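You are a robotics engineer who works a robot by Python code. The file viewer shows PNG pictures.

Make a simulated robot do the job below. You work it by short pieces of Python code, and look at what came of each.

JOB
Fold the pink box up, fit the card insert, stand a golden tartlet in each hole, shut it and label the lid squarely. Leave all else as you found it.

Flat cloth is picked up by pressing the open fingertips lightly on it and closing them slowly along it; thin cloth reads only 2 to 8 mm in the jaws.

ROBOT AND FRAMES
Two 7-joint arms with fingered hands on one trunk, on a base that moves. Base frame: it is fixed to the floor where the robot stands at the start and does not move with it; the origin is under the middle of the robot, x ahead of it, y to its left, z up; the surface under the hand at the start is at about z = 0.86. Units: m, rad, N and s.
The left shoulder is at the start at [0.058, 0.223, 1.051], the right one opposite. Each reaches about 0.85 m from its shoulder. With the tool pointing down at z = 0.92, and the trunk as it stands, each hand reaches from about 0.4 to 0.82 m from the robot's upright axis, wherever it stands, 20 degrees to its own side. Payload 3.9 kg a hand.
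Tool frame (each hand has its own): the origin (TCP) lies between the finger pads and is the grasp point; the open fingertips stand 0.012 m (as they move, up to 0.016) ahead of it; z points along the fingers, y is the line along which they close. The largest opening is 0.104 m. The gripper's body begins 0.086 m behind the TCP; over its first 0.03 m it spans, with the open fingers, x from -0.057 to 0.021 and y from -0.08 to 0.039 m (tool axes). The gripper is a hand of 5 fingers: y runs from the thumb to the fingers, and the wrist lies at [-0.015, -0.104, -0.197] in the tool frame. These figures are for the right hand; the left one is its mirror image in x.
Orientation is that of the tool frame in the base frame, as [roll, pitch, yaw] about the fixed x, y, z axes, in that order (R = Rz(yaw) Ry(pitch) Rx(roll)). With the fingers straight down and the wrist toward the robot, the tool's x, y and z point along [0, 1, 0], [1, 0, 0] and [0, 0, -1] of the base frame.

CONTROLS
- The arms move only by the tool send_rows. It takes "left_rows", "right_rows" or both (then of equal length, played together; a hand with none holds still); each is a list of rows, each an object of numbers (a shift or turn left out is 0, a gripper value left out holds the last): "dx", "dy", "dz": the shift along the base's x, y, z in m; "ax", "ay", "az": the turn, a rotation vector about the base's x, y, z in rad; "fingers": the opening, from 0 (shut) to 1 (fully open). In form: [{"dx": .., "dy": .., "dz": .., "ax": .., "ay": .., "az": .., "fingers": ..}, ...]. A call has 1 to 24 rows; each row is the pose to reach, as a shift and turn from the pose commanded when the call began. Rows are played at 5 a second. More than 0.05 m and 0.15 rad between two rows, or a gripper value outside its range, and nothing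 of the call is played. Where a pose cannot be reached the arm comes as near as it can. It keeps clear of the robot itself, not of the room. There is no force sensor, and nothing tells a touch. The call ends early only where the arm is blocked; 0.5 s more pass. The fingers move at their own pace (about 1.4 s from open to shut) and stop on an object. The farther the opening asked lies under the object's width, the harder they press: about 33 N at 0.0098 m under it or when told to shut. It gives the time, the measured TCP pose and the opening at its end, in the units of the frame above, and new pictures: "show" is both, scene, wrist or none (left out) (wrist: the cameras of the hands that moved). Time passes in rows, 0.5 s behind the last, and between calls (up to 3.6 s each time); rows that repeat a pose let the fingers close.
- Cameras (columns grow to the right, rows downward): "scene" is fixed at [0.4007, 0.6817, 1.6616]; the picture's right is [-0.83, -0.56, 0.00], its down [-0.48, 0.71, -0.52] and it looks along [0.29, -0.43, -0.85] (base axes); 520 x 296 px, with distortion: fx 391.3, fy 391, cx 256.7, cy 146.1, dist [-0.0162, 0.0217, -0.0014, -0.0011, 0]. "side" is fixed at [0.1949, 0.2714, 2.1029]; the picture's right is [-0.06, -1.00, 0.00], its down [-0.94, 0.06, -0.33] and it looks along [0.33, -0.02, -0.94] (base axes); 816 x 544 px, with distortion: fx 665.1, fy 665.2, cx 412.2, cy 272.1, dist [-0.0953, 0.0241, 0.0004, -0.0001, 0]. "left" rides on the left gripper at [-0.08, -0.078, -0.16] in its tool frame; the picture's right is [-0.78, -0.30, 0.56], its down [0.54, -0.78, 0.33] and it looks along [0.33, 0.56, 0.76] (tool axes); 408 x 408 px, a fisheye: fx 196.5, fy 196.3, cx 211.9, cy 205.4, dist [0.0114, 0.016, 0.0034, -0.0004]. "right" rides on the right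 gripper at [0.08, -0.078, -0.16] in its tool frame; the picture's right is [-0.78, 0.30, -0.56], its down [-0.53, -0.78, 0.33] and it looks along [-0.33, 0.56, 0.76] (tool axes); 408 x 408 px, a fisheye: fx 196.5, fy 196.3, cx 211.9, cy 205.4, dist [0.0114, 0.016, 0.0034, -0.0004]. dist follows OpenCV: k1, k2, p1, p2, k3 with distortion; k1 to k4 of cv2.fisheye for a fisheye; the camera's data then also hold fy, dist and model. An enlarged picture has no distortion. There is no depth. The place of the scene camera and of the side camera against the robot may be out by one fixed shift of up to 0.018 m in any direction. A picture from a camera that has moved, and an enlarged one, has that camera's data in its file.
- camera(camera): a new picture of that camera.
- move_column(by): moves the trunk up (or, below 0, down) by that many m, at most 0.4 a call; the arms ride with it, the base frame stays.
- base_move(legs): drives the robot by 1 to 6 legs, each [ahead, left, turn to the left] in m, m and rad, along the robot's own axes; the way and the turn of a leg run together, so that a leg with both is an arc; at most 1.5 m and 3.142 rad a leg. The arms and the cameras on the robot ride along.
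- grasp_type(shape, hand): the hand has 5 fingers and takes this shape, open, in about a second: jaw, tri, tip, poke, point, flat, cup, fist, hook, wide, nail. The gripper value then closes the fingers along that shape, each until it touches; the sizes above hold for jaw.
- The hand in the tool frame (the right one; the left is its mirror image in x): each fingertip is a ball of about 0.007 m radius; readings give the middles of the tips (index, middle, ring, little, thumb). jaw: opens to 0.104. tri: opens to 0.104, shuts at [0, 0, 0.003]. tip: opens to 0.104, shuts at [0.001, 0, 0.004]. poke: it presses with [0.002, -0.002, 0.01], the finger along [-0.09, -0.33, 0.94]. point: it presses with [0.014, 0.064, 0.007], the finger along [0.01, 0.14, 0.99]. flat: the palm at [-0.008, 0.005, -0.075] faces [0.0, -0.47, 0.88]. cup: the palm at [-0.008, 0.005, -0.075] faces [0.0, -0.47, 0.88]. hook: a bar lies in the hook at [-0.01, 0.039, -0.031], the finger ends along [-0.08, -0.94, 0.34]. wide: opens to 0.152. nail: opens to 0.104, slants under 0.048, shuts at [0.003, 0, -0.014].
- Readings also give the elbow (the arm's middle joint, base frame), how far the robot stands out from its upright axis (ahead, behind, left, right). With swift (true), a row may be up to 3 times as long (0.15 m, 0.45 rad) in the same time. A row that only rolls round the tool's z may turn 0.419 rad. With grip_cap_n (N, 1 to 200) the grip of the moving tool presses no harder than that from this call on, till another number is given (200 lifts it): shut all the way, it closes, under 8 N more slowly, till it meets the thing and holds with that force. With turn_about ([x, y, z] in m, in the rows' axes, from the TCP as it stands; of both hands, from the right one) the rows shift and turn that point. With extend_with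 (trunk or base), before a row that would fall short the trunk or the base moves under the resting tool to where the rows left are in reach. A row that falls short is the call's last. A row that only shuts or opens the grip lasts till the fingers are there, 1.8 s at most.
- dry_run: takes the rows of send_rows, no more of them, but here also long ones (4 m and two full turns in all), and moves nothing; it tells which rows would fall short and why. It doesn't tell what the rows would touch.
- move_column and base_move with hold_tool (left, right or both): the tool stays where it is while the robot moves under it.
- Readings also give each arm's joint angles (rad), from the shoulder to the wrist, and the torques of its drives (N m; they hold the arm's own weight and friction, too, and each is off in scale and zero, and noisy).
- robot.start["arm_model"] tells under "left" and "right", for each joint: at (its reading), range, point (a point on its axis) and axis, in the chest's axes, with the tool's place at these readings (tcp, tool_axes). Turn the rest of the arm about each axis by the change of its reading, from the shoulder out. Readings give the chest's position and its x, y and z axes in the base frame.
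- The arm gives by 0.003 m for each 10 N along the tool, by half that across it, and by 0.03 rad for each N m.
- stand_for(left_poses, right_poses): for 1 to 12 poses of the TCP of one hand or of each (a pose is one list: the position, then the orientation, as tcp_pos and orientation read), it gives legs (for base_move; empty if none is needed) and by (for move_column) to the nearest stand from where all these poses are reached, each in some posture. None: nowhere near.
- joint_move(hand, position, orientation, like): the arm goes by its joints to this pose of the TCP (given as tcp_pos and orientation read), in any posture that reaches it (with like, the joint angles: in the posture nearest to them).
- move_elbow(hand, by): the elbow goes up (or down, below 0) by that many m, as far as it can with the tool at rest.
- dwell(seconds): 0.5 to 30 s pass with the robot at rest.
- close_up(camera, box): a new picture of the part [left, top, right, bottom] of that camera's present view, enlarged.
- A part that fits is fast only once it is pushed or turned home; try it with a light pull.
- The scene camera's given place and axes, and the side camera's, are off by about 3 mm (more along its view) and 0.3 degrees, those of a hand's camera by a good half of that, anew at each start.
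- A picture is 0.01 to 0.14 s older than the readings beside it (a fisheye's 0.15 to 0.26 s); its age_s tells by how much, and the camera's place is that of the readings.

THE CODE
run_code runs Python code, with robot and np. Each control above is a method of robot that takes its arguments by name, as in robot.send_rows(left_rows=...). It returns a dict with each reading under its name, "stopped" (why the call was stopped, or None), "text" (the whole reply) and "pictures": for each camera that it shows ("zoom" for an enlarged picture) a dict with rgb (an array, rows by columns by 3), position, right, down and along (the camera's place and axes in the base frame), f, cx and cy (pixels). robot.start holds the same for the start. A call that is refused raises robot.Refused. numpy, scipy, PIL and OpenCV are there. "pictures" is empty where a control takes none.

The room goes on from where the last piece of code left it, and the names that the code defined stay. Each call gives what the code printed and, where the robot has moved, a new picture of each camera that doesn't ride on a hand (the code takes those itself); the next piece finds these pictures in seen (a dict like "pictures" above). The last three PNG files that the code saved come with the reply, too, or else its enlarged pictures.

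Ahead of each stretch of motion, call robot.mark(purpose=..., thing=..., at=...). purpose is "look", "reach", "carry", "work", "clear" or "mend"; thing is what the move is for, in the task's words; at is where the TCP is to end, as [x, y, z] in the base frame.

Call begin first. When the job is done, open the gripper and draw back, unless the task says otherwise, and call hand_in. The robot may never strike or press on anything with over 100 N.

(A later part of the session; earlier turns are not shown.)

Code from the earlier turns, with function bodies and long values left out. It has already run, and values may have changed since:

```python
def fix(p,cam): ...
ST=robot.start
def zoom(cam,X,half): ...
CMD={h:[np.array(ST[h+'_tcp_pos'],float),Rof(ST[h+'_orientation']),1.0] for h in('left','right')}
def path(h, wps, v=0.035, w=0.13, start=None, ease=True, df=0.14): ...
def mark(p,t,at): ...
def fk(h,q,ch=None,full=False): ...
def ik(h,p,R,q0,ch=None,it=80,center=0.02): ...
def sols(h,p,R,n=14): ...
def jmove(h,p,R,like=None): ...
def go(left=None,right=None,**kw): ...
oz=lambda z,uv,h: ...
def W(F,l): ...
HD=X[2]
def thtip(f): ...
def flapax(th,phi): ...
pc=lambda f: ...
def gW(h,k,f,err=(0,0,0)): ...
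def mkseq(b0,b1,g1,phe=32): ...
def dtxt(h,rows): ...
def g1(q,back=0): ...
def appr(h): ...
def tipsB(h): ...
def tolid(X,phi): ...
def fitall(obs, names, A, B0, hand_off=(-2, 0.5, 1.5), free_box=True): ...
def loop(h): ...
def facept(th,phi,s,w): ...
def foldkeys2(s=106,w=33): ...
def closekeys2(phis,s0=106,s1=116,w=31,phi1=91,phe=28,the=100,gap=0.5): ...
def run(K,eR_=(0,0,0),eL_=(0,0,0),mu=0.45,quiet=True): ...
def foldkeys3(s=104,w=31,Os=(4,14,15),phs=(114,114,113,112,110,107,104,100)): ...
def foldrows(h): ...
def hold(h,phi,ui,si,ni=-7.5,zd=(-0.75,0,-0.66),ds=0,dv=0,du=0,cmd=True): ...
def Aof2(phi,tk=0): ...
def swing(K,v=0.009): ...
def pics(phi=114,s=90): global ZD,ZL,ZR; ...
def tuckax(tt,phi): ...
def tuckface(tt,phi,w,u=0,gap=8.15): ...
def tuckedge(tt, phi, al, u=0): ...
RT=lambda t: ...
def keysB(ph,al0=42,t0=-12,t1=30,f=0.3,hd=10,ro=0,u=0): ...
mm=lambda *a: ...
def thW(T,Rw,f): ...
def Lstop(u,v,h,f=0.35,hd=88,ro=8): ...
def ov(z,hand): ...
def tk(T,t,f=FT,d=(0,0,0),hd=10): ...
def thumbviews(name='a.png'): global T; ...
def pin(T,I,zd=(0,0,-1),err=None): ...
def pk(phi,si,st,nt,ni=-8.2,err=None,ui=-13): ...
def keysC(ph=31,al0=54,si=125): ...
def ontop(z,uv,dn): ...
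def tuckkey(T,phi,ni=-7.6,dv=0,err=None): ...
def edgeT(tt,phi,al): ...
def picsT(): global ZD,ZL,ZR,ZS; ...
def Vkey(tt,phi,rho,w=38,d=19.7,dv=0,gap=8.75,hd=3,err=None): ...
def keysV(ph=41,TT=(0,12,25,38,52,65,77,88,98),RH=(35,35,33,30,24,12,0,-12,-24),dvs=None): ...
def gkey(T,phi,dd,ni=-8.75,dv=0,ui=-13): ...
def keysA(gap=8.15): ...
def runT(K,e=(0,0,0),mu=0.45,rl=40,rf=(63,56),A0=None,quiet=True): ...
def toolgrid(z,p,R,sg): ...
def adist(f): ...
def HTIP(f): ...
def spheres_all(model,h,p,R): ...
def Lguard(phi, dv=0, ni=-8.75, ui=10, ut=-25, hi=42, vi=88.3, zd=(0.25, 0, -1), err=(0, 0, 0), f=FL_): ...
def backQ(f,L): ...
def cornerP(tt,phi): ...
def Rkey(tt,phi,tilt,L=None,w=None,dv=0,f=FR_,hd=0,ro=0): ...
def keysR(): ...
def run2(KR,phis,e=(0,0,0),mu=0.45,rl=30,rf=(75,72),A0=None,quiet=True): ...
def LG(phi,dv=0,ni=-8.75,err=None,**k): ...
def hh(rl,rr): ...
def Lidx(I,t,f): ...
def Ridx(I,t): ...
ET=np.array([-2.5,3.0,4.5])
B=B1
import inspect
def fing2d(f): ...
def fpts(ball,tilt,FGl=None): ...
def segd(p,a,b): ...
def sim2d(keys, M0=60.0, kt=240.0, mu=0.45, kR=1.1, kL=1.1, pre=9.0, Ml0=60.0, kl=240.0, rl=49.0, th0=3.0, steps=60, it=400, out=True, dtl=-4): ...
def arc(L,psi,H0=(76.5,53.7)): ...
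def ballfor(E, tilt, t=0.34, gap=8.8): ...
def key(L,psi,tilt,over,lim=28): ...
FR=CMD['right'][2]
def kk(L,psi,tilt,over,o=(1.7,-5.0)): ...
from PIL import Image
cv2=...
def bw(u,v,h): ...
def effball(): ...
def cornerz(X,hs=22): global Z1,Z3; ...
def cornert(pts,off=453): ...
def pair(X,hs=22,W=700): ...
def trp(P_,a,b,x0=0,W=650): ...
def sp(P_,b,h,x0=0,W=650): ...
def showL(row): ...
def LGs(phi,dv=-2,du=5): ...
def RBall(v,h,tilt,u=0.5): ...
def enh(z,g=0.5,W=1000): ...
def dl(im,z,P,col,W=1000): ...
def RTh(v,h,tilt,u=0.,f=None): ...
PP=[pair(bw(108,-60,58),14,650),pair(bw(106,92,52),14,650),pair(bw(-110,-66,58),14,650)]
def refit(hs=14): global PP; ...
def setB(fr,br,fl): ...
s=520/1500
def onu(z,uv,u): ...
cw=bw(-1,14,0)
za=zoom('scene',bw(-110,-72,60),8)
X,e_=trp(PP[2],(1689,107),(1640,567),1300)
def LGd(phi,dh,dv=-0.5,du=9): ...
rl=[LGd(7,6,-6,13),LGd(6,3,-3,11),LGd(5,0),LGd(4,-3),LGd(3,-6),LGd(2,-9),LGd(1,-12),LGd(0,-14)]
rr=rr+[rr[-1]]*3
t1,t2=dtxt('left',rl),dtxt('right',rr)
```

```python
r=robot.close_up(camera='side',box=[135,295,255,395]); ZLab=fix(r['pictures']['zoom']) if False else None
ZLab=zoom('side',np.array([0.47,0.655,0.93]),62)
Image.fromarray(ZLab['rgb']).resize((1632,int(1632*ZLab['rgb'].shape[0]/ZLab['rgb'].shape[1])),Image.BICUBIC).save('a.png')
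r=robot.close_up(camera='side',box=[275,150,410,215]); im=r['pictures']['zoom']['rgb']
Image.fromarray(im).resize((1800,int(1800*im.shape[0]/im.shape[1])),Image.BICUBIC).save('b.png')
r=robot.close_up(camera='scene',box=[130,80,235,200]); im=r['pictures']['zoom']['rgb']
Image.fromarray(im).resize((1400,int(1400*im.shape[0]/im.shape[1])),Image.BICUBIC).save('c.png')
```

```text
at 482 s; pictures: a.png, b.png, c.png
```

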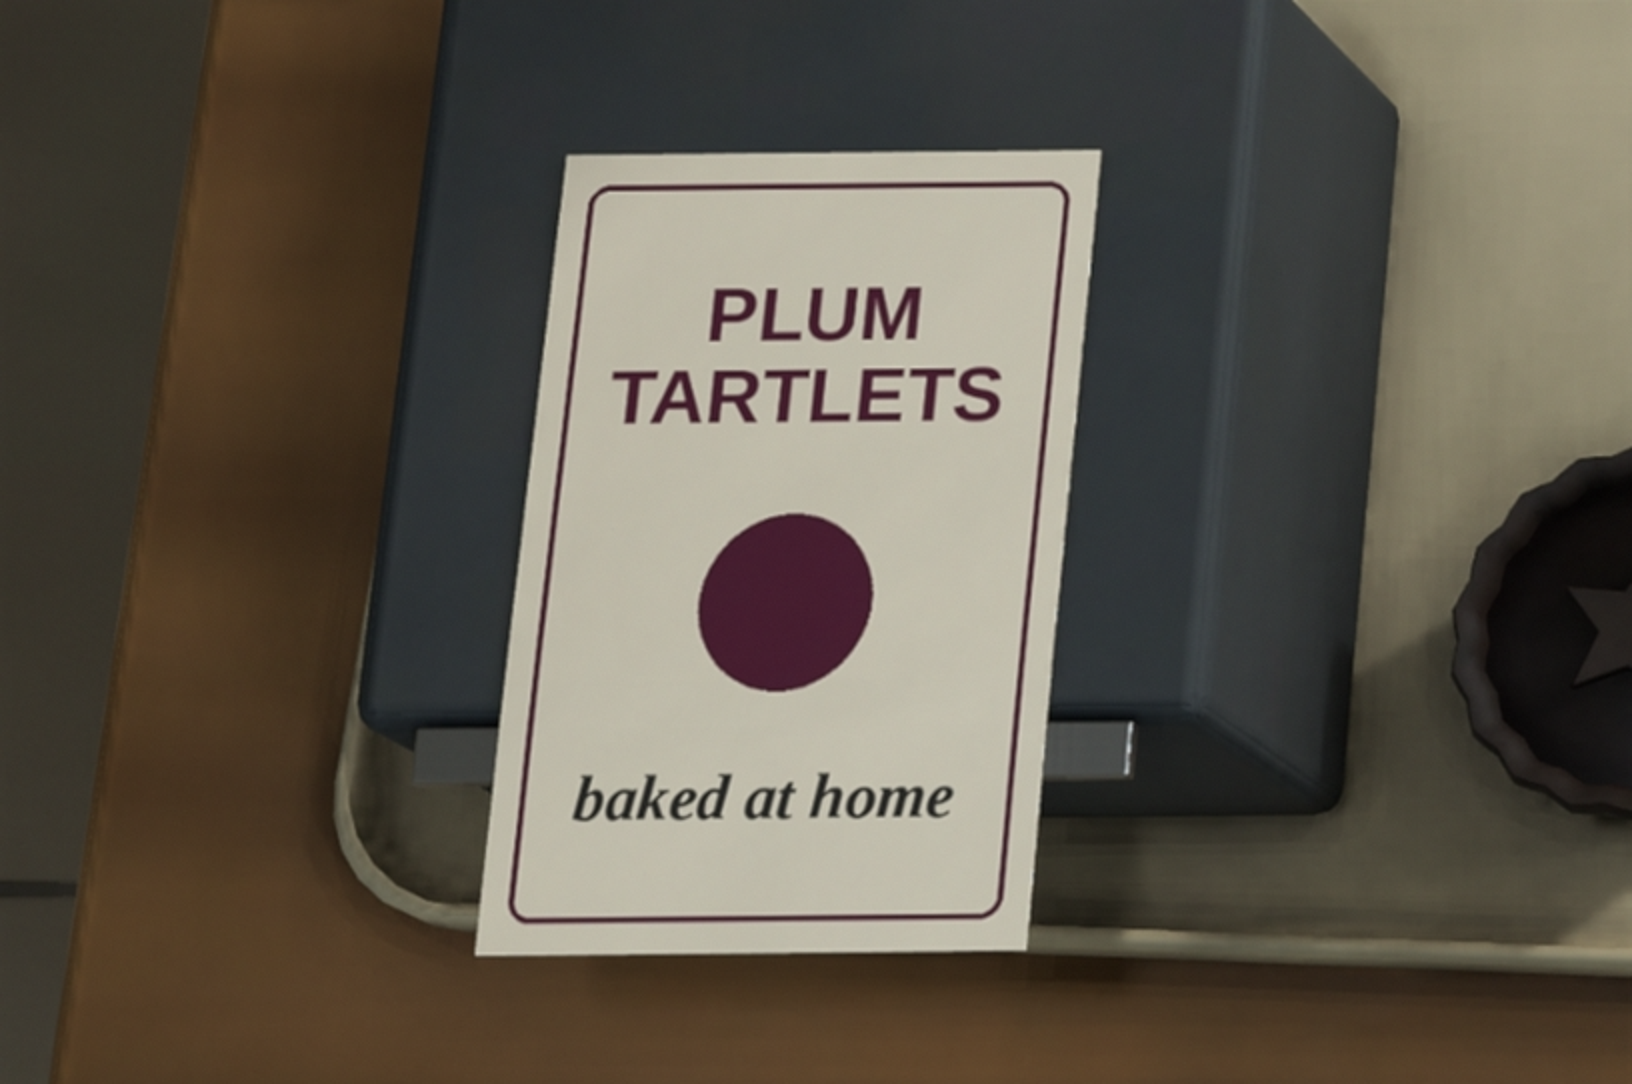

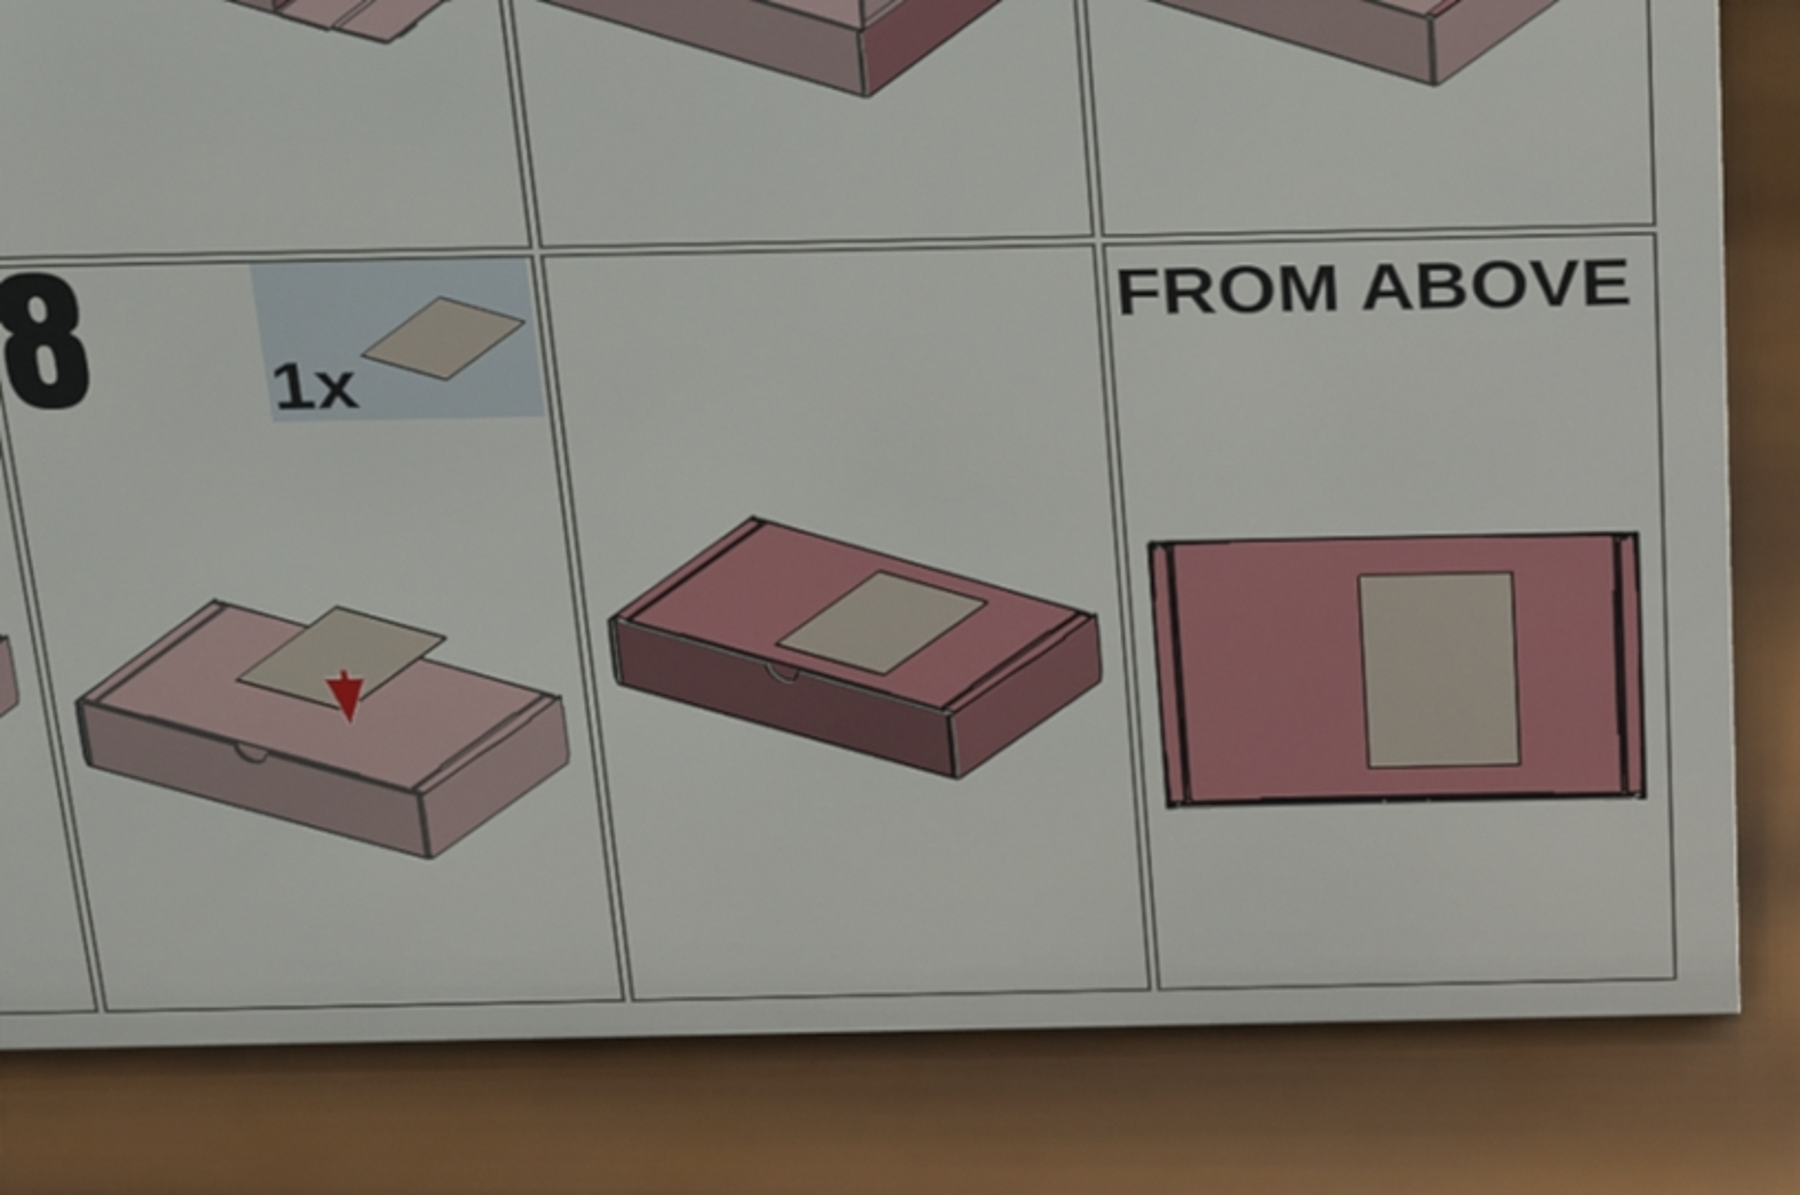

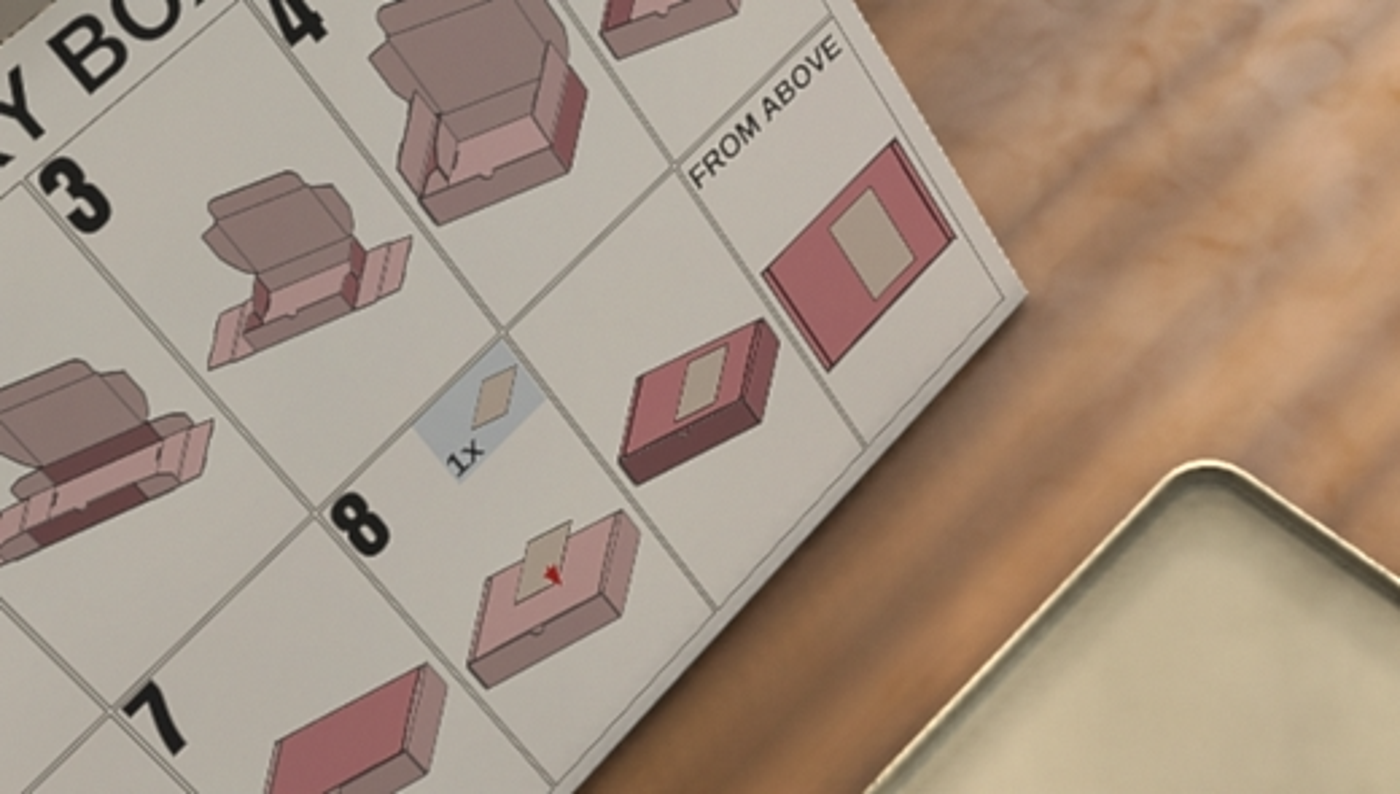

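```python
src=np.float32([(1149,543),(1638,533),(1645,798),(1168,807)]); dst=np.float32([(-121,79),(121,79),(121,-79),(-121,-79)])
Hm=cv2.getPerspectiveTransform(src,dst)
lab=cv2.perspectiveTransform(np.float32([[(1358,576),(1512,572),(1521,765),(1369,768)]]),Hm)[0]; print(np.round(lab,1),lab.mean(0))
cs=[(567,155),(1102,150),(1027,949),(475,956)]
LC=np.array([oz(ZLab,(np.array(c)+0.5)/2-0.5,HD+0.0005) for c in cs]); print(np.round(LC,4))
print([round(1000*np.linalg.norm(LC[i]-LC[(i+1)%4]),1) for i in range(4)])
ax=(LC[0]+LC[1]-LC[2]-LC[3]); print('yaw',np.degrees(np.arctan2(ax[1],ax[0])), np.degrees(np.arctan2(*(LC[0]-LC[1]+LC[3]-LC[2])[[1,0]]))-90)
for n,c,z_ in [('lip R',(1130,778),HD-0.002),('lip L',(414,783),HD-0.002),('block',(1200,708),HD),('blockbot',(1320,812),0.862),('rim',(1100,937),0.877),('rim',(420,915),0.877)]:
    print(n,np.round(oz(ZLab,np.array(c)/2,z_),4))
print(HTIP(0.0)[6],HTIP(0.0)[-1]); print(HTIP(0.3)[6],HTIP(0.3)[-1])
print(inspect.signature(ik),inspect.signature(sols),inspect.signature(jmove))
```

```text
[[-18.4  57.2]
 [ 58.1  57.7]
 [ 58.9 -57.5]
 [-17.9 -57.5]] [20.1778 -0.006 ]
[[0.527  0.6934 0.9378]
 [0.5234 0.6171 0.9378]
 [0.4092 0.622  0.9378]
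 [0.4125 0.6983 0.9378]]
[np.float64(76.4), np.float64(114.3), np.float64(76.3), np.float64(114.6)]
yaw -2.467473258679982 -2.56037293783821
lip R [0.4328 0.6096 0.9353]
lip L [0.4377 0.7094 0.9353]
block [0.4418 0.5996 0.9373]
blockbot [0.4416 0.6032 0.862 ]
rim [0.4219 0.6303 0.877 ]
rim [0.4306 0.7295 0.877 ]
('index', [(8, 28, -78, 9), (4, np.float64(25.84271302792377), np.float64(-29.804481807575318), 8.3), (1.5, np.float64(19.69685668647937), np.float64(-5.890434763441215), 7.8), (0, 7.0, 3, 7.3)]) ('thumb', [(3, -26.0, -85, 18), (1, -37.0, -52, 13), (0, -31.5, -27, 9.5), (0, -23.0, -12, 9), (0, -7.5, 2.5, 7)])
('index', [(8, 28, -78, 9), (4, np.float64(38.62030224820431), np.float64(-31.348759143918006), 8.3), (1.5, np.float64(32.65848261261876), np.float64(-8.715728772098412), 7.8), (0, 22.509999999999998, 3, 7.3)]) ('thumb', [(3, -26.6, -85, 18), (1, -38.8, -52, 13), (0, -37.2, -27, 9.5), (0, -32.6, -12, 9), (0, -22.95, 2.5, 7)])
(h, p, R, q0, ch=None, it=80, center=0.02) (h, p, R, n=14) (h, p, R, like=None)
at 482 s; pictures: none, as the robot has not moved
```

```python
from scipy.spatial.transform import Rotation as Rot
def Rlab(yaw,al,dl=0,roll=0):
    y_,a_=np.radians(yaw),np.radians(al)
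    a=np.array([np.cos(y_)*np.cos(a_),np.sin(y_)*np.cos(a_),-np.sin(a_)]); l=np.array([-np.sin(y_),np.cos(y_),0]); n=np.cross(a,l)
    d=np.radians(dl); z=np.cos(d)*a+np.sin(d)*l
    return np.column_stack([np.cross(n,z),n,z]),a,l,n
NE=(LC[2]+LC[3])/2; YL=-2.5
PT=np.array([0,-0.0003,0.003])   # pinch point in the tool
def Lpick(back,dl,f,dz=0):
    R,a,l,n=Rlab(YL,0,dl); P=NE+a*(0.009-back)+[0,0,dz]; return [P-R@PT,R,f]
def Lplace(al,dl,up=0,f=0.0,back=0):
    R,a,l,n=Rlab(np.degrees(B.th),al,dl); P=bw(20,57-back,55+up)-a*0.1054; return [P-R@PT,R,f]
q0=np.array(ST['left_joint angles'])
for dl in (0,-15,-30):
    for nme,row in (('pre',Lpick(0.045,dl,0.3)),('pick',Lpick(0,dl,0.3)),('place',Lplace(19,dl))):
        S_=sols('left',row[0],row[1])
        print(dl,nme,len(S_))
        for s_ in S_[:3]: print('   ',np.round(s_[0] if isinstance(s_,tuple) else s_,2) if not isinstance(s_,tuple) else [np.round(x,2) for x in s_])
```

```text
0 pre 5
    [array([ 0.41,  0.17,  1.28,  1.72,  1.96, -1.21, -1.36]), array([0.11, 0.41, 0.74])]
    [array([ 0.56,  1.75, -1.4 ,  1.72,  1.57,  1.66,  0.06]), array([0.01, 0.65, 1.09])]
    [array([2.88, 1.28, 2.35, 1.72, 1.75, 1.88, 0.08]), array([0.07, 0.65, 1.12])]
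0 pick 4
    [array([-0.21,  0.69,  0.63,  1.65,  0.18,  0.69,  0.78]), array([-0.05,  0.55,  0.82])]
    [array([ 0.47,  0.18,  1.19,  1.65,  1.91, -1.16, -1.43]), array([0.13, 0.41, 0.75])]
    [array([ 0.42,  1.68, -1.14,  1.65,  1.58,  1.54,  0.05]), array([0.03, 0.66, 1.07])]
0 place 3
    [array([ 0.55, -0.09, -1.08,  1.98, -1.35, -1.22,  0.99]), array([0.16, 0.28, 0.75])]
    [array([ 0.22, -0.32, -0.85,  1.98,  1.57,  0.8 , -2.21]), array([0.06, 0.21, 0.74])]
    [array([ 0.49, -0.12, -1.03,  1.98,  1.76,  1.15, -2.17]), array([0.14, 0.27, 0.75])]
-15 pre 4
    [array([-0.24,  0.71,  0.75,  1.5 , -0.05,  1.  ,  1.19]), array([-0.05,  0.55,  0.82])]
    [array([ 0.8 ,  1.7 , -1.56,  1.5 ,  1.34,  1.65,  0.37]), array([0.01, 0.66, 1.07])]
    [array([ 0.43,  0.33,  1.25,  1.5 ,  2.05, -1.42, -1.28]), array([0.11, 0.45, 0.76])]
-15 pick 4
    [array([ 0.52,  0.33,  1.18,  1.43,  1.99, -1.39, -1.35]), array([0.14, 0.45, 0.77])]
    [array([ 0.01,  0.66,  0.71,  1.43, -0.29,  0.99,  1.31]), array([0.  , 0.54, 0.8 ])]
    [array([ 0.54,  1.62, -1.2 ,  1.43,  1.34,  1.55,  0.39]), array([0.04, 0.66, 1.05])]
-15 place 2
    [array([ 0.55,  0.06, -1.03,  2.11, -1.15, -1.03,  1.11]), array([0.16, 0.33, 0.75])]
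    [array([ 0.59,  0.09, -1.07,  2.11,  2.01,  1.08, -2.01]), array([0.17, 0.34, 0.75])]
-30 pre 4
    [array([ 0.37,  1.61, -1.08,  1.25, -1.96, -1.75, -2.46]), array([0.04, 0.66, 1.05])]
    [array([ 0.48,  0.48,  1.19,  1.25,  2.13, -1.63, -1.23]), array([0.12, 0.5 , 0.78])]
    [array([ 0.49,  1.6 , -1.2 ,  1.25,  1.18,  1.75,  0.68]), array([0.04, 0.66, 1.05])]
-30 pick 4
    [array([ 0.59,  0.49,  1.12,  1.15,  2.06, -1.62, -1.3 ]), array([0.15, 0.5 , 0.8 ])]
    [array([ 0.08,  0.87,  0.51,  1.15, -0.1 ,  1.28,  1.35]), array([0.03, 0.59, 0.85])]
    [array([ 0.02,  1.44, -0.43,  1.15,  0.96,  1.55,  0.79]), array([0.04, 0.65, 1.  ])]
-30 place 3
    [array([ 0.51,  0.19, -0.92,  2.17, -0.97, -0.75,  1.23]), array([0.15, 0.38, 0.75])]
    [array([ 0.72,  0.31, -1.12,  2.17,  2.16,  0.96, -1.73]), array([0.2 , 0.41, 0.78])]
    [array([ 0.27, -0.04, -0.7 ,  2.17, -0.81, -0.47,  0.84]), array([0.08, 0.3 , 0.73])]
at 482 s; pictures: none, as the robot has not moved
```

```python
pL,RL,fL=CMD['left']
def slerp(Ra,Rb,t): return Ra@Rot.from_rotvec(Rot.from_matrix(Ra.T@Rb).as_rotvec()*t).as_matrix()
print(np.round(RL,2))
def trip(dl,al=19):
    pre=Lpick(0.045,dl,0.3); pk=Lpick(0,dl,0.3)
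    W=[[pL+[0,0.005,0.05],RL,fL],[np.array([0.49,0.25,1.02]),slerp(RL,pre[1],0.3),0.6],[np.array([0.40,0.45,1.01]),slerp(RL,pre[1],0.65),0.4],[pre[0]+[-0.02,-0.06,0.02],slerp(RL,pre[1],0.95),0.3],pre,pk]
    W+=[Lpick(0.03,dl,0,0.015),Lpick(0.04,dl,0,0.05)]
    pl=Lplace(al,dl); hv=Lplace(al,dl,30)
    W+=[[np.array([0.40,0.35,1.0]),slerp(pk[1],pl[1],0.5),0],hv,pl,Lplace(al,dl,0,0.05,30)]
    return W
for dl in (15,0,-15,-30):
    W=trip(dl); print(dl,np.degrees(Rot.from_matrix(RL.T@W[4][1]).magnitude()),dtxt('left',W))
```

```text
[[ 0.24  0.92 -0.32]
 [ 0.86 -0.36 -0.37]
 [-0.46 -0.19 -0.87]]
15 113.47495946139517 left hand would fall short: row 3, 4, 5, 6, 9, 10, 11, 12 (row 3: joint 4 at its end (1 is at the shoulder); short by 0.094 m and 0.297 rad; another posture of the arm reaches the last pose; with exte
0 108.19821282137258 left hand would fall short: row 9, 10, 11, 12 (row 9: joint 2, 3 at its end (1 is at the shoulder); short by 0.151 m and 0.087 rad; another posture of the arm reaches the last pose; with extend_with t
-15 104.20354207120738 left hand would fall short: row 9, 10, 11, 12 (row 9: joint 4 at its end (1 is at the shoulder); short by 0.023 m and 0.017 rad; another posture of the arm reaches the last pose; with extend_with the 
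-30 101.65955674565295 left hand would fall short: row 5, 6, 7, 8, 9, 10, 11, 12 (row 5: joint 1, 5 at its end (1 is at the shoulder); short by 0.049 m and 0.07 rad; another posture of the arm reaches the last pose; with ex
at 482 s; pictures: scene, side
```

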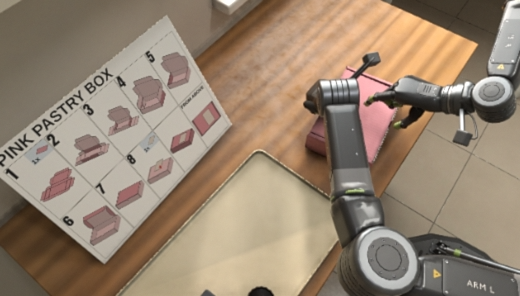

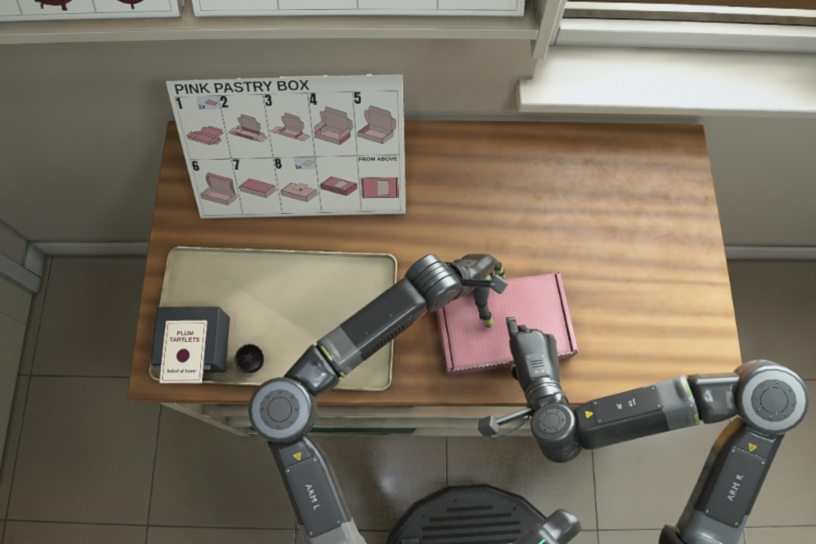

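```python
def todict(h,rows):
    p0,R0,_=CMD[h]; out=[]
    for p,R,f in rows:
        d=p-p0; a=Rot.from_matrix(R@R0.T).as_rotvec()
        out.append(dict(dx=d[0],dy=d[1],dz=d[2],ax=a[0],ay=a[1],az=a[2],fingers=float(f)))
    return out
def dfull(h,rows): return robot.dry_run(**{h+'_rows':todict(h,rows)})['text']
def trip(dl,al=19,mid=(0.48,0.36,1.0),almid=10,yawmid=0):
    pre=Lpick(0.045,dl,0.3); pk=Lpick(0,dl,0.3)
    W=[[pL+[0,0.005,0.05],RL,fL],[np.array([0.49,0.25,1.02]),slerp(RL,pre[1],0.3),0.6],[np.array([0.42,0.45,1.01]),slerp(RL,pre[1],0.65),0.4],[pre[0]+[-0.02,-0.06,0.02],slerp(RL,pre[1],0.95),0.3],pre,pk]
    W+=[Lpick(0.03,dl,0,0.015),Lpick(0.04,dl,0,0.05)]
    pl=Lplace(al,dl); hv=Lplace(al,dl,30)
    W+=[[np.array(mid),Rlab(yawmid,almid,dl)[0],0],hv,pl,Lplace(al,dl,0,0.05,30)]
    return W
for dl in (0,-15):
  for mid in ((0.48,0.36,1.0),(0.55,0.36,1.03)):
    for almid,ym in ((10,0),(30,0),(20,-20)):
        t=dfull('left',trip(dl,19,mid,almid,ym)); print(dl,mid,almid,ym,t[:170].replace('\n',' '))
```

```text
0 (0.48, 0.36, 1.0) 10 0 left hand would fall short: row 9, 10, 11, 12 (row 9: joint 2, 3 at its end (1 is at the shoulder); short by 0.182 m and 0.105 rad; another posture of the arm reaches the
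0 (0.48, 0.36, 1.0) 30 0 left hand would fall short: row 9, 10, 11, 12 (row 9: joint 1, 2, 3 at its end (1 is at the shoulder); short by 0.149 m and 0.244 rad; another posture of the arm reaches 
0 (0.48, 0.36, 1.0) 20 -20 left hand would fall short: row 9 (row 9: joint 3 at its end (1 is at the shoulder); short by 0.148 m and 0.227 rad; another posture of the arm reaches the last pose; wit
0 (0.55, 0.36, 1.03) 10 0 left hand would fall short: row 9, 10, 11, 12 (row 9: joint 1, 3 at its end (1 is at the shoulder); short by 0.224 m and 0.122 rad; another posture of the arm reaches the
0 (0.55, 0.36, 1.03) 30 0 left hand would fall short: row 9, 10, 11, 12 (row 9: joint 1, 3 at its end (1 is at the shoulder); short by 0.201 m and 0.297 rad; another posture of the arm reaches the
0 (0.55, 0.36, 1.03) 20 -20 left hand would fall short: row 9 (row 9: joint 3 at its end (1 is at the shoulder); short by 0.206 m and 0.279 rad; another posture of the arm reaches the last pose; wit
-15 (0.48, 0.36, 1.0) 10 0 left hand would fall short: row 9, 10, 11, 12 (row 9: joint 1, 3 at its end (1 is at the shoulder); short by 0.155 m and 0.087 rad; another posture of the arm reaches the
-15 (0.48, 0.36, 1.0) 30 0 left hand would fall short: row 9 (row 9: joint 3 at its end (1 is at the shoulder); short by 0.118 m and 0.192 rad; another posture of the arm reaches the last pose; wit
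-15 (0.48, 0.36, 1.0) 20 -20 every row is in reach left fingertips at the last pose, as now bent (base frame): [[0.446, 0.045, 0.998], [0.382, 0.062, 0.962], [0.375, 0.079, 0.96], [0.371, 0.092, 0.96
-15 (0.55, 0.36, 1.03) 10 0 left hand would fall short: row 9, 10, 11, 12 (row 9: joint 1, 3 at its end (1 is at the shoulder); short by 0.215 m and 0.105 rad; another posture of the arm reaches the
-15 (0.55, 0.36, 1.03) 30 0 left hand would fall short: row 9 (row 9: joint 3 at its end (1 is at the shoulder); short by 0.181 m and 0.262 rad; another posture of the arm reaches the last pose; wit
-15 (0.55, 0.36, 1.03) 20 -20 every row is in reach left fingertips at the last pose, as now bent (base frame): [[0.446, 0.045, 0.998], [0.382, 0.062, 0.962], [0.375, 0.079, 0.96], [0.371, 0.092, 0.96
at 482 s; pictures: scene, side
```

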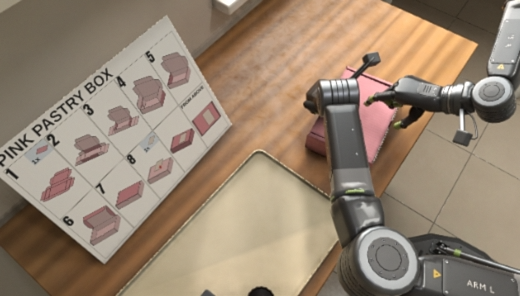

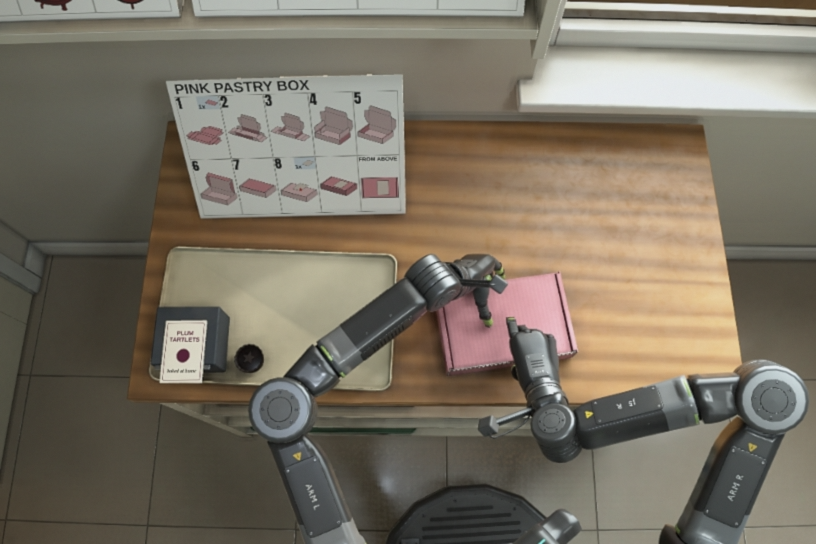

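```python
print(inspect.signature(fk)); r_=fk('left',q0); print(type(r_),[np.shape(x) for x in r_]); r_=fk('left',q0,full=True); print([np.shape(x) for x in r_])
r_=ik('left',*Lpick(0.045,0,0.3)[:2],np.array([0.56,1.75,-1.4,1.72,1.57,1.66,0.06])); print(r_)
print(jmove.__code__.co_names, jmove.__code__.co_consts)
```

```text
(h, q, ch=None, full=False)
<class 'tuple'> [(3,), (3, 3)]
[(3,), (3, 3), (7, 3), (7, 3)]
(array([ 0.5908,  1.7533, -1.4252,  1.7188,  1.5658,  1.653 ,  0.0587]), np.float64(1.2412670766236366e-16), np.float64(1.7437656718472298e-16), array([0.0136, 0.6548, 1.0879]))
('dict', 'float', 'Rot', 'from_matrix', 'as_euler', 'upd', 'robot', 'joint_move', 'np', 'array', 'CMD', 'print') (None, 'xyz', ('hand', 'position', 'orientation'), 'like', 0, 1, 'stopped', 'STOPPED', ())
at 482 s; pictures: none, as the robot has not moved
```

```python
rng=np.array(robot.start['arm_model']['left']['range'])
def track(rows,q):
    out=[]
    for p,R,f in rows:
        q,e1,e2,el=ik('left',p,R,q); out.append((q.copy(),e1,e2,el))
    return out
for dl in (0,-15,-30):
    pk=Lpick(0,dl,0); up=Lpick(0.04,dl,0,0.05); hv=Lplace(19,dl,30); pl=Lplace(19,dl)
    rows=path('left',[up,[np.array([0.47,0.36,1.0]),Rlab(-15,15,dl)[0],0],hv,pl],v=0.05,start=pk)
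    q=ik('left',pk[0],pk[1],np.array([0.3,1.4,-0.9,1.6,1.3,1.4,0.2]))[0]
    T=track(rows,q); print(dl,np.round(q,2))
    for t in T[::3]+[T[-1]]: print('  ',np.round(t[0],2),round(t[1]*1000,1),np.round(t[3],2))
```

```text
0 [ 0.39  1.68 -1.12  1.65  1.58  1.55  0.05]
   [ 0.57  1.75 -1.3   1.71  1.58  1.55  0.06] 0.0 [0.02 0.66 1.09]
   [ 0.9   1.89 -1.52  1.87  1.51  1.38  0.08] 0.0 [-0.03  0.65  1.11]
   [ 0.8   1.83 -1.28  2.12  1.62  1.16 -0.19] 0.0 [-0.01  0.65  1.11]
   [ 0.54  1.56 -0.8   2.32  1.94  0.9  -0.71] 0.0 [0.05 0.66 1.04]
   [ 0.79  1.05 -0.96  2.46  2.35  1.03 -1.54] 0.0 [0.14 0.61 0.91]
   [ 0.72  0.3  -1.01  2.32  2.19  1.24 -2.15] 0.0 [0.2  0.41 0.78]
   [ 0.6  -0.1  -1.05  2.05  1.89  1.23 -2.25] 0.0 [0.17 0.28 0.76]
   [ 0.49 -0.12 -1.03  1.98  1.76  1.15 -2.17] 0.0 [0.14 0.27 0.75]
-15 [ 0.31  1.62 -0.99  1.43  1.35  1.56  0.39]
   [ 0.47  1.69 -1.17  1.49  1.38  1.58  0.39] 0.0 [0.03 0.66 1.07]
   [ 0.84  1.83 -1.44  1.65  1.3   1.45  0.43] 0.0 [-0.01  0.65  1.1 ]
   [ 0.77  1.8  -1.23  1.93  1.33  1.16  0.24] 0.0 [0.   0.65 1.1 ]
   [ 0.58  1.61 -0.83  2.17  1.54  0.8  -0.13] 0.0 [0.04 0.66 1.05]
   [ 0.76  1.22 -0.9   2.38  2.18  0.72 -1.07] 0.0 [0.11 0.63 0.95]
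   [ 0.88  0.58 -1.11  2.37  2.36  1.12 -1.78] 0.0 [0.22 0.49 0.84]
   [ 0.72  0.12 -1.09  2.17  2.14  1.17 -2.06] 0.0 [0.21 0.35 0.78]
   [ 0.59  0.09 -1.07  2.11  2.01  1.08 -2.01] 0.0 [0.17 0.34 0.75]
-30 [ 0.17  1.47 -0.63  1.15  1.01  1.58  0.77]
   [ 0.2   1.58 -0.79  1.22  1.13  1.64  0.73] 0.0 [0.04 0.66 1.04]
   [ 0.69  1.73 -1.25  1.41  1.12  1.58  0.74] 0.0 [0.02 0.66 1.08]
   [ 0.68  1.72 -1.08  1.71  1.07  1.25  0.63] 0.0 [0.02 0.66 1.08]
   [ 0.52  1.55 -0.71  1.98  1.09  0.8   0.46] 0.0 [0.05 0.66 1.04]
   [ 0.31  0.98 -0.26  2.24  1.63  0.14 -0.46] 0.0 [0.07 0.6  0.87]
   [ 1.02  0.8  -1.21  2.34  2.32  0.88 -1.34] 0.0 [0.21 0.55 0.9 ]
   [ 0.87  0.36 -1.16  2.22  2.3   1.04 -1.74] 0.0 [0.23 0.43 0.81]
   [ 0.72  0.31 -1.12  2.17  2.16  0.96 -1.72] 0.0 [0.2  0.41 0.78]
at 482 s; pictures: none, as the robot has not moved
```

```python
DL=-20
pre=Lpick(0.045,DL,0.3)
qpre=ik('left',pre[0],pre[1],np.array([0.3,1.55,-1.0,1.45,1.25,1.6,0.5]))[0]; print(np.round(qpre,2))
liftp=[pL+np.array([0.0,0.035,0.095]),RL,0.3]
ql=ik('left',liftp[0],liftp[1],q0)[0]; print(np.round(ql,2))
def handpts(p,R,f,h='left'):
    out=[]
    for n,s_ in HTIP(f):
        for a,b in zip(s_[:-1],s_[1:]):
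            for t in np.linspace(0,1,4):
                c=np.array(a,float)*(1-t)+np.array(b,float)*t
                out.append((n,p+R@(c[:3]*[-1 if h=='left' else 1,1,1])/1000,c[3]/1000))
    return out
def sdbox(P,lo,hi):
    d=np.maximum(lo-P,P-hi); return np.linalg.norm(np.maximum(d,0))+min(d.max(),0)
def clear(p,R,f):
    best={}
    for n,P,r in handpts(p,R,f):
        for o,d in (('table',sdbox(np.array([P[0]-0.062*P[1],P[1],P[2]]),np.array([0.3497,-0.5,0]),np.array([1,0.8,0.86]))),
                    ('tray',sdbox(np.array([P[0]-0.062*P[1],P[1],P[2]]),np.array([0.378,0.265,0.86]),np.array([0.66,0.74,0.888]))),
                    ('disp',sdbox(P,np.array([0.433,0.595,0.86]),np.array([0.56,0.72,0.938]))),
                    ('box',sdbox(B.l(P),np.array([-.121,-.079,0]),np.array([.121,.079,.056]))),
                    ('sheet',sdbox(P,np.array([0.74,0.22,0.86]),np.array([0.95,0.72,1.15])))):
            if o not in best or d-r<best[o][0]: best[o]=(d-r,n)
    return {o:(round(1000*v[0]),v[1]) for o,v in best.items()}
for t in np.linspace(0,1,11):
    q=ql+(qpre-ql)*t; p,R=fk('left',q); ln=liftp[0]+(pre[0]-liftp[0])*t
    print(round(t,1),np.round(p,3),np.round(R[:,2],2),clear(p,R,0.3))
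```

```text
[ 0.41  1.68 -1.21  1.42  1.33  1.72  0.47]
[ 1.74  0.44 -1.13  1.36  1.56 -1.37  0.75]
0.0 [0.547 0.122 0.998] [-0.32 -0.37 -0.87] {'table': (124, 'index'), 'tray': (155, 'curl'), 'disp': (378, 'wrist'), 'box': (68, 'index'), 'sheet': (128, 'palm')}
0.1 [0.601 0.156 0.96 ] [-0.17 -0.57 -0.8 ] {'table': (90, 'index'), 'tray': (95, 'curl'), 'disp': (290, 'wrist'), 'box': (37, 'thumb'), 'sheet': (84, 'palm')}
0.2 [0.645 0.21  0.923] [ 0.02 -0.69 -0.72] {'table': (51, 'thumb'), 'tray': (37, 'curl'), 'disp': (204, 'wrist'), 'box': (41, 'thumb'), 'sheet': (50, 'index')}
0.3 [0.67  0.281 0.887] [ 0.24 -0.73 -0.64] {'table': (13, 'thumb'), 'tray': (-15, 'thumb'), 'disp': (127, 'wrist'), 'box': (103, 'thumb'), 'sheet': (32, 'index')}
0.4 [0.675 0.362 0.857] [ 0.44 -0.69 -0.57] {'table': (-20, 'thumb'), 'tray': (-26, 'thumb'), 'disp': (64, 'wrist'), 'box': (171, 'thumb'), 'sheet': (32, 'index')}
0.5 [0.657 0.445 0.838] [ 0.62 -0.6  -0.5 ] {'table': (-42, 'thumb'), 'tray': (-58, 'wrist'), 'disp': (9, 'wrist'), 'box': (242, 'thumb'), 'sheet': (56, 'index')}
0.6 [0.619 0.521 0.833] [ 0.76 -0.5  -0.41] {'table': (-69, 'wrist'), 'tray': (-32, 'palm'), 'disp': (-18, 'wrist'), 'box': (302, 'cam'), 'sheet': (98, 'index')}
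0.7 [0.567 0.583 0.842] [ 0.86 -0.4  -0.32] {'table': (-67, 'wrist'), 'tray': (-30, 'palm'), 'disp': (-43, 'palm'), 'box': (350, 'cam'), 'sheet': (153, 'index')}
0.8 [0.505 0.628 0.865] [ 0.92 -0.34 -0.21] {'table': (-33, 'thumb'), 'tray': (-22, 'palm'), 'disp': (-47, 'curl'), 'box': (398, 'cam'), 'sheet': (218, 'index')}
0.9 [0.439 0.654 0.898] [ 0.94 -0.33 -0.1 ] {'table': (-7, 'thumb'), 'tray': (-20, 'thumb'), 'disp': (-19, 'index'), 'box': (448, 'cam'), 'sheet': (288, 'index')}
1.0 [0.372 0.663 0.938] [ 0.92 -0.38  0.  ] {'table': (45, 'thumb'), 'tray': (45, 'thumb'), 'disp': (52, 'thumb'), 'box': (473, 'thumb'), 'sheet': (358, 'index')}
at 482 s; pictures: none, as the robot has not moved
```

```python
from scipy.optimize import minimize
def jpath(qa,qb,n=9): return [fk('left',qa+(qb-qa)*t) for t in np.linspace(0,1,n)]
def lowest(p,R): 
    P=np.array([[0,25,3,8],[0,-25,3,8],[15,-104,-197,48],[-80,-78,-165,22],[0,-38,-52,13],[30,30,-80,17]])
    W=p+(P[:,:3]/1000)@R.T; return W,P[:,3]/1000
def cost(qb,qa,verbose=False):
    J=jpath(qa,qb); c=0
    pa,pb=J[0][0],J[-1][0]
    for i,(p,R) in enumerate(J):
        W,r=lowest(p,R)
        for w,r_ in zip(W,r):
            zmin=0.985-max(0,0.36-w[0]-r_)*1.5
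            c+=max(0,zmin-(w[2]-r_))**2*3000+max(0,w[0]+r_-0.66)**2*3000
        c+=max(0,min(pa[2],pb[2])-0.03-p[2])**2*3000
    pb,Rb_=J[-1]
    c+=np.sum((pb-(pre[0]+[-0.01,-0.05,0.06]))**2)*20+Rot.from_matrix(Rb_.T@pre[1]).magnitude()**2*0.6
    c+=max(0,0.6-qb[5])**2*20+np.sum(np.maximum(0,rng[:,0]+0.25-qb)**2+np.maximum(0,qb-rng[:,1]+0.25)**2)*20+0.02*np.sum((qb-qa)**2)+0.05*np.sum((qb-qpre)**2)
    return c
for S in ([0.50,0.20,1.06],[0.48,0.30,1.08]):
    RS=slerp(RL,pre[1],0.2)
    qa=track(path('left',[[pL+[0,0.01,0.06],RL,0.3],[np.array(S),RS,0.3]]),q0)[-1][0]
    r_=minimize(cost,(qa+qpre)/2+[0,0,0,0,0,0.6,0],args=(qa,),method='BFGS')
    print(S,np.round(qa,2),np.round(r_.x,2),round(r_.fun,2))
    for p,R in jpath(qa,r_.x,6): print('  ',np.round(p,3),np.round(R[:,2],2),{k:v[0] for k,v in clear(p,R,0.3).items()})
```

```text
[0.5, 0.2, 1.06] [ 1.73  0.79 -1.01  1.86  1.43 -1.26  0.88] [ 1.42  2.04 -1.68  1.88  1.02  1.    0.59] 0.31
   [0.5  0.2  1.06] [ 0.02 -0.43 -0.9 ] {'table': 187, 'tray': 169, 'disp': 338, 'box': 132, 'sheet': 196}
   [0.558 0.278 1.045] [ 0.27 -0.54 -0.8 ] {'table': 167, 'tray': 139, 'disp': 238, 'box': 138, 'sheet': 147}
   [0.576 0.377 1.032] [ 0.51 -0.54 -0.67] {'table': 149, 'tray': 121, 'disp': 140, 'box': 198, 'sheet': 135}
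   [0.548 0.477 1.023] [ 0.71 -0.47 -0.52] {'table': 135, 'tray': 107, 'disp': 76, 'box': 286, 'sheet': 169}
   [0.474 0.56  1.022] [ 0.84 -0.4  -0.36] {'table': 126, 'tray': 99, 'disp': 55, 'box': 371, 'sheet': 247}
   [0.366 0.612 1.03 ] [ 0.92 -0.34 -0.2 ] {'table': 137, 'tray': 122, 'disp': 91, 'box': 434, 'sheet': 359}
[0.48, 0.3, 1.08] [ 1.69  1.02 -0.88  1.84  1.63 -1.31  0.66] [ 1.28  1.98 -1.61  1.82  1.07  1.11  0.56] 0.28
   [0.48 0.3  1.08] [ 0.02 -0.43 -0.9 ] {'table': 207, 'tray': 179, 'disp': 289, 'box': 186, 'sheet': 216}
   [0.545 0.36  1.061] [ 0.31 -0.52 -0.8 ] {'table': 182, 'tray': 154, 'disp': 210, 'box': 206, 'sheet': 161}
   [0.569 0.443 1.044] [ 0.57 -0.49 -0.66] {'table': 160, 'tray': 132, 'disp': 129, 'box': 261, 'sheet': 144}
   [0.545 0.524 1.031] [ 0.77 -0.41 -0.49] {'table': 138, 'tray': 114, 'disp': 76, 'box': 331, 'sheet': 172}
   [0.478 0.583 1.025] [ 0.88 -0.36 -0.33] {'table': 123, 'tray': 102, 'disp': 52, 'box': 393, 'sheet': 244}
   [0.376 0.613 1.027] [ 0.91 -0.37 -0.17] {'table': 131, 'tray': 113, 'disp': 81, 'box': 433, 'sheet': 350}
at 482 s; pictures: none, as the robot has not moved
```

```python
RS=slerp(RL,pre[1],0.2)
rl=path('left',[[pL+[0.002,0.002,0.045],RL,fL,0.016],[pL+[-0.004,0.035,0.10],slerp(RL,RS,0.3),0.6],[np.array([0.50,0.20,1.06]),RS,0.3]],v=0.035)
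print(len(rl),dtxt('left',rl),min(hh(a,CMD['right'])[0] for a in rl)); print([round(r_[2],2) for r_ in rl],[round(r_[0][2],3) for r_ in rl])
mark('clear','lid of the pink box',rl[-1][0])
go(rl,None)
refit(16)
```

```text
9 every row is in reach 24
[0.84, 0.84, 0.84, 0.77, 0.65, 0.54, 0.44, 0.35, 0.3] [np.float64(0.908), np.float64(0.921), np.float64(0.939), np.float64(0.962), np.float64(0.994), np.float64(1.017), np.float64(1.037), np.float64(1.054), np.float64(1.06)]
left tcp [0.4988 0.2003 1.0613] err mm [-1.2  0.3  1.3] rot [-0.   0.   0.1] w 0.03 elbow [0.2375, 0.5698, 1.1314] q [2.126, 0.866, -1.501, 1.862, 1.614, -0.99, 0.913]
right tcp [0.4485 0.0668 0.9361] err mm [-1.1  0.2 -1.9] rot [-0.1  0.2 -0.1] w 0.0742 elbow [0.2979, -0.2529, 1.1731] q [2.21, 0.487, -1.897, 2.314, 0.766, -1.454, 1.894]
t 484.6 chest [-0.0094, 0.1094, 1.0534]
at 485 s; pictures: scene, side, a.png
```

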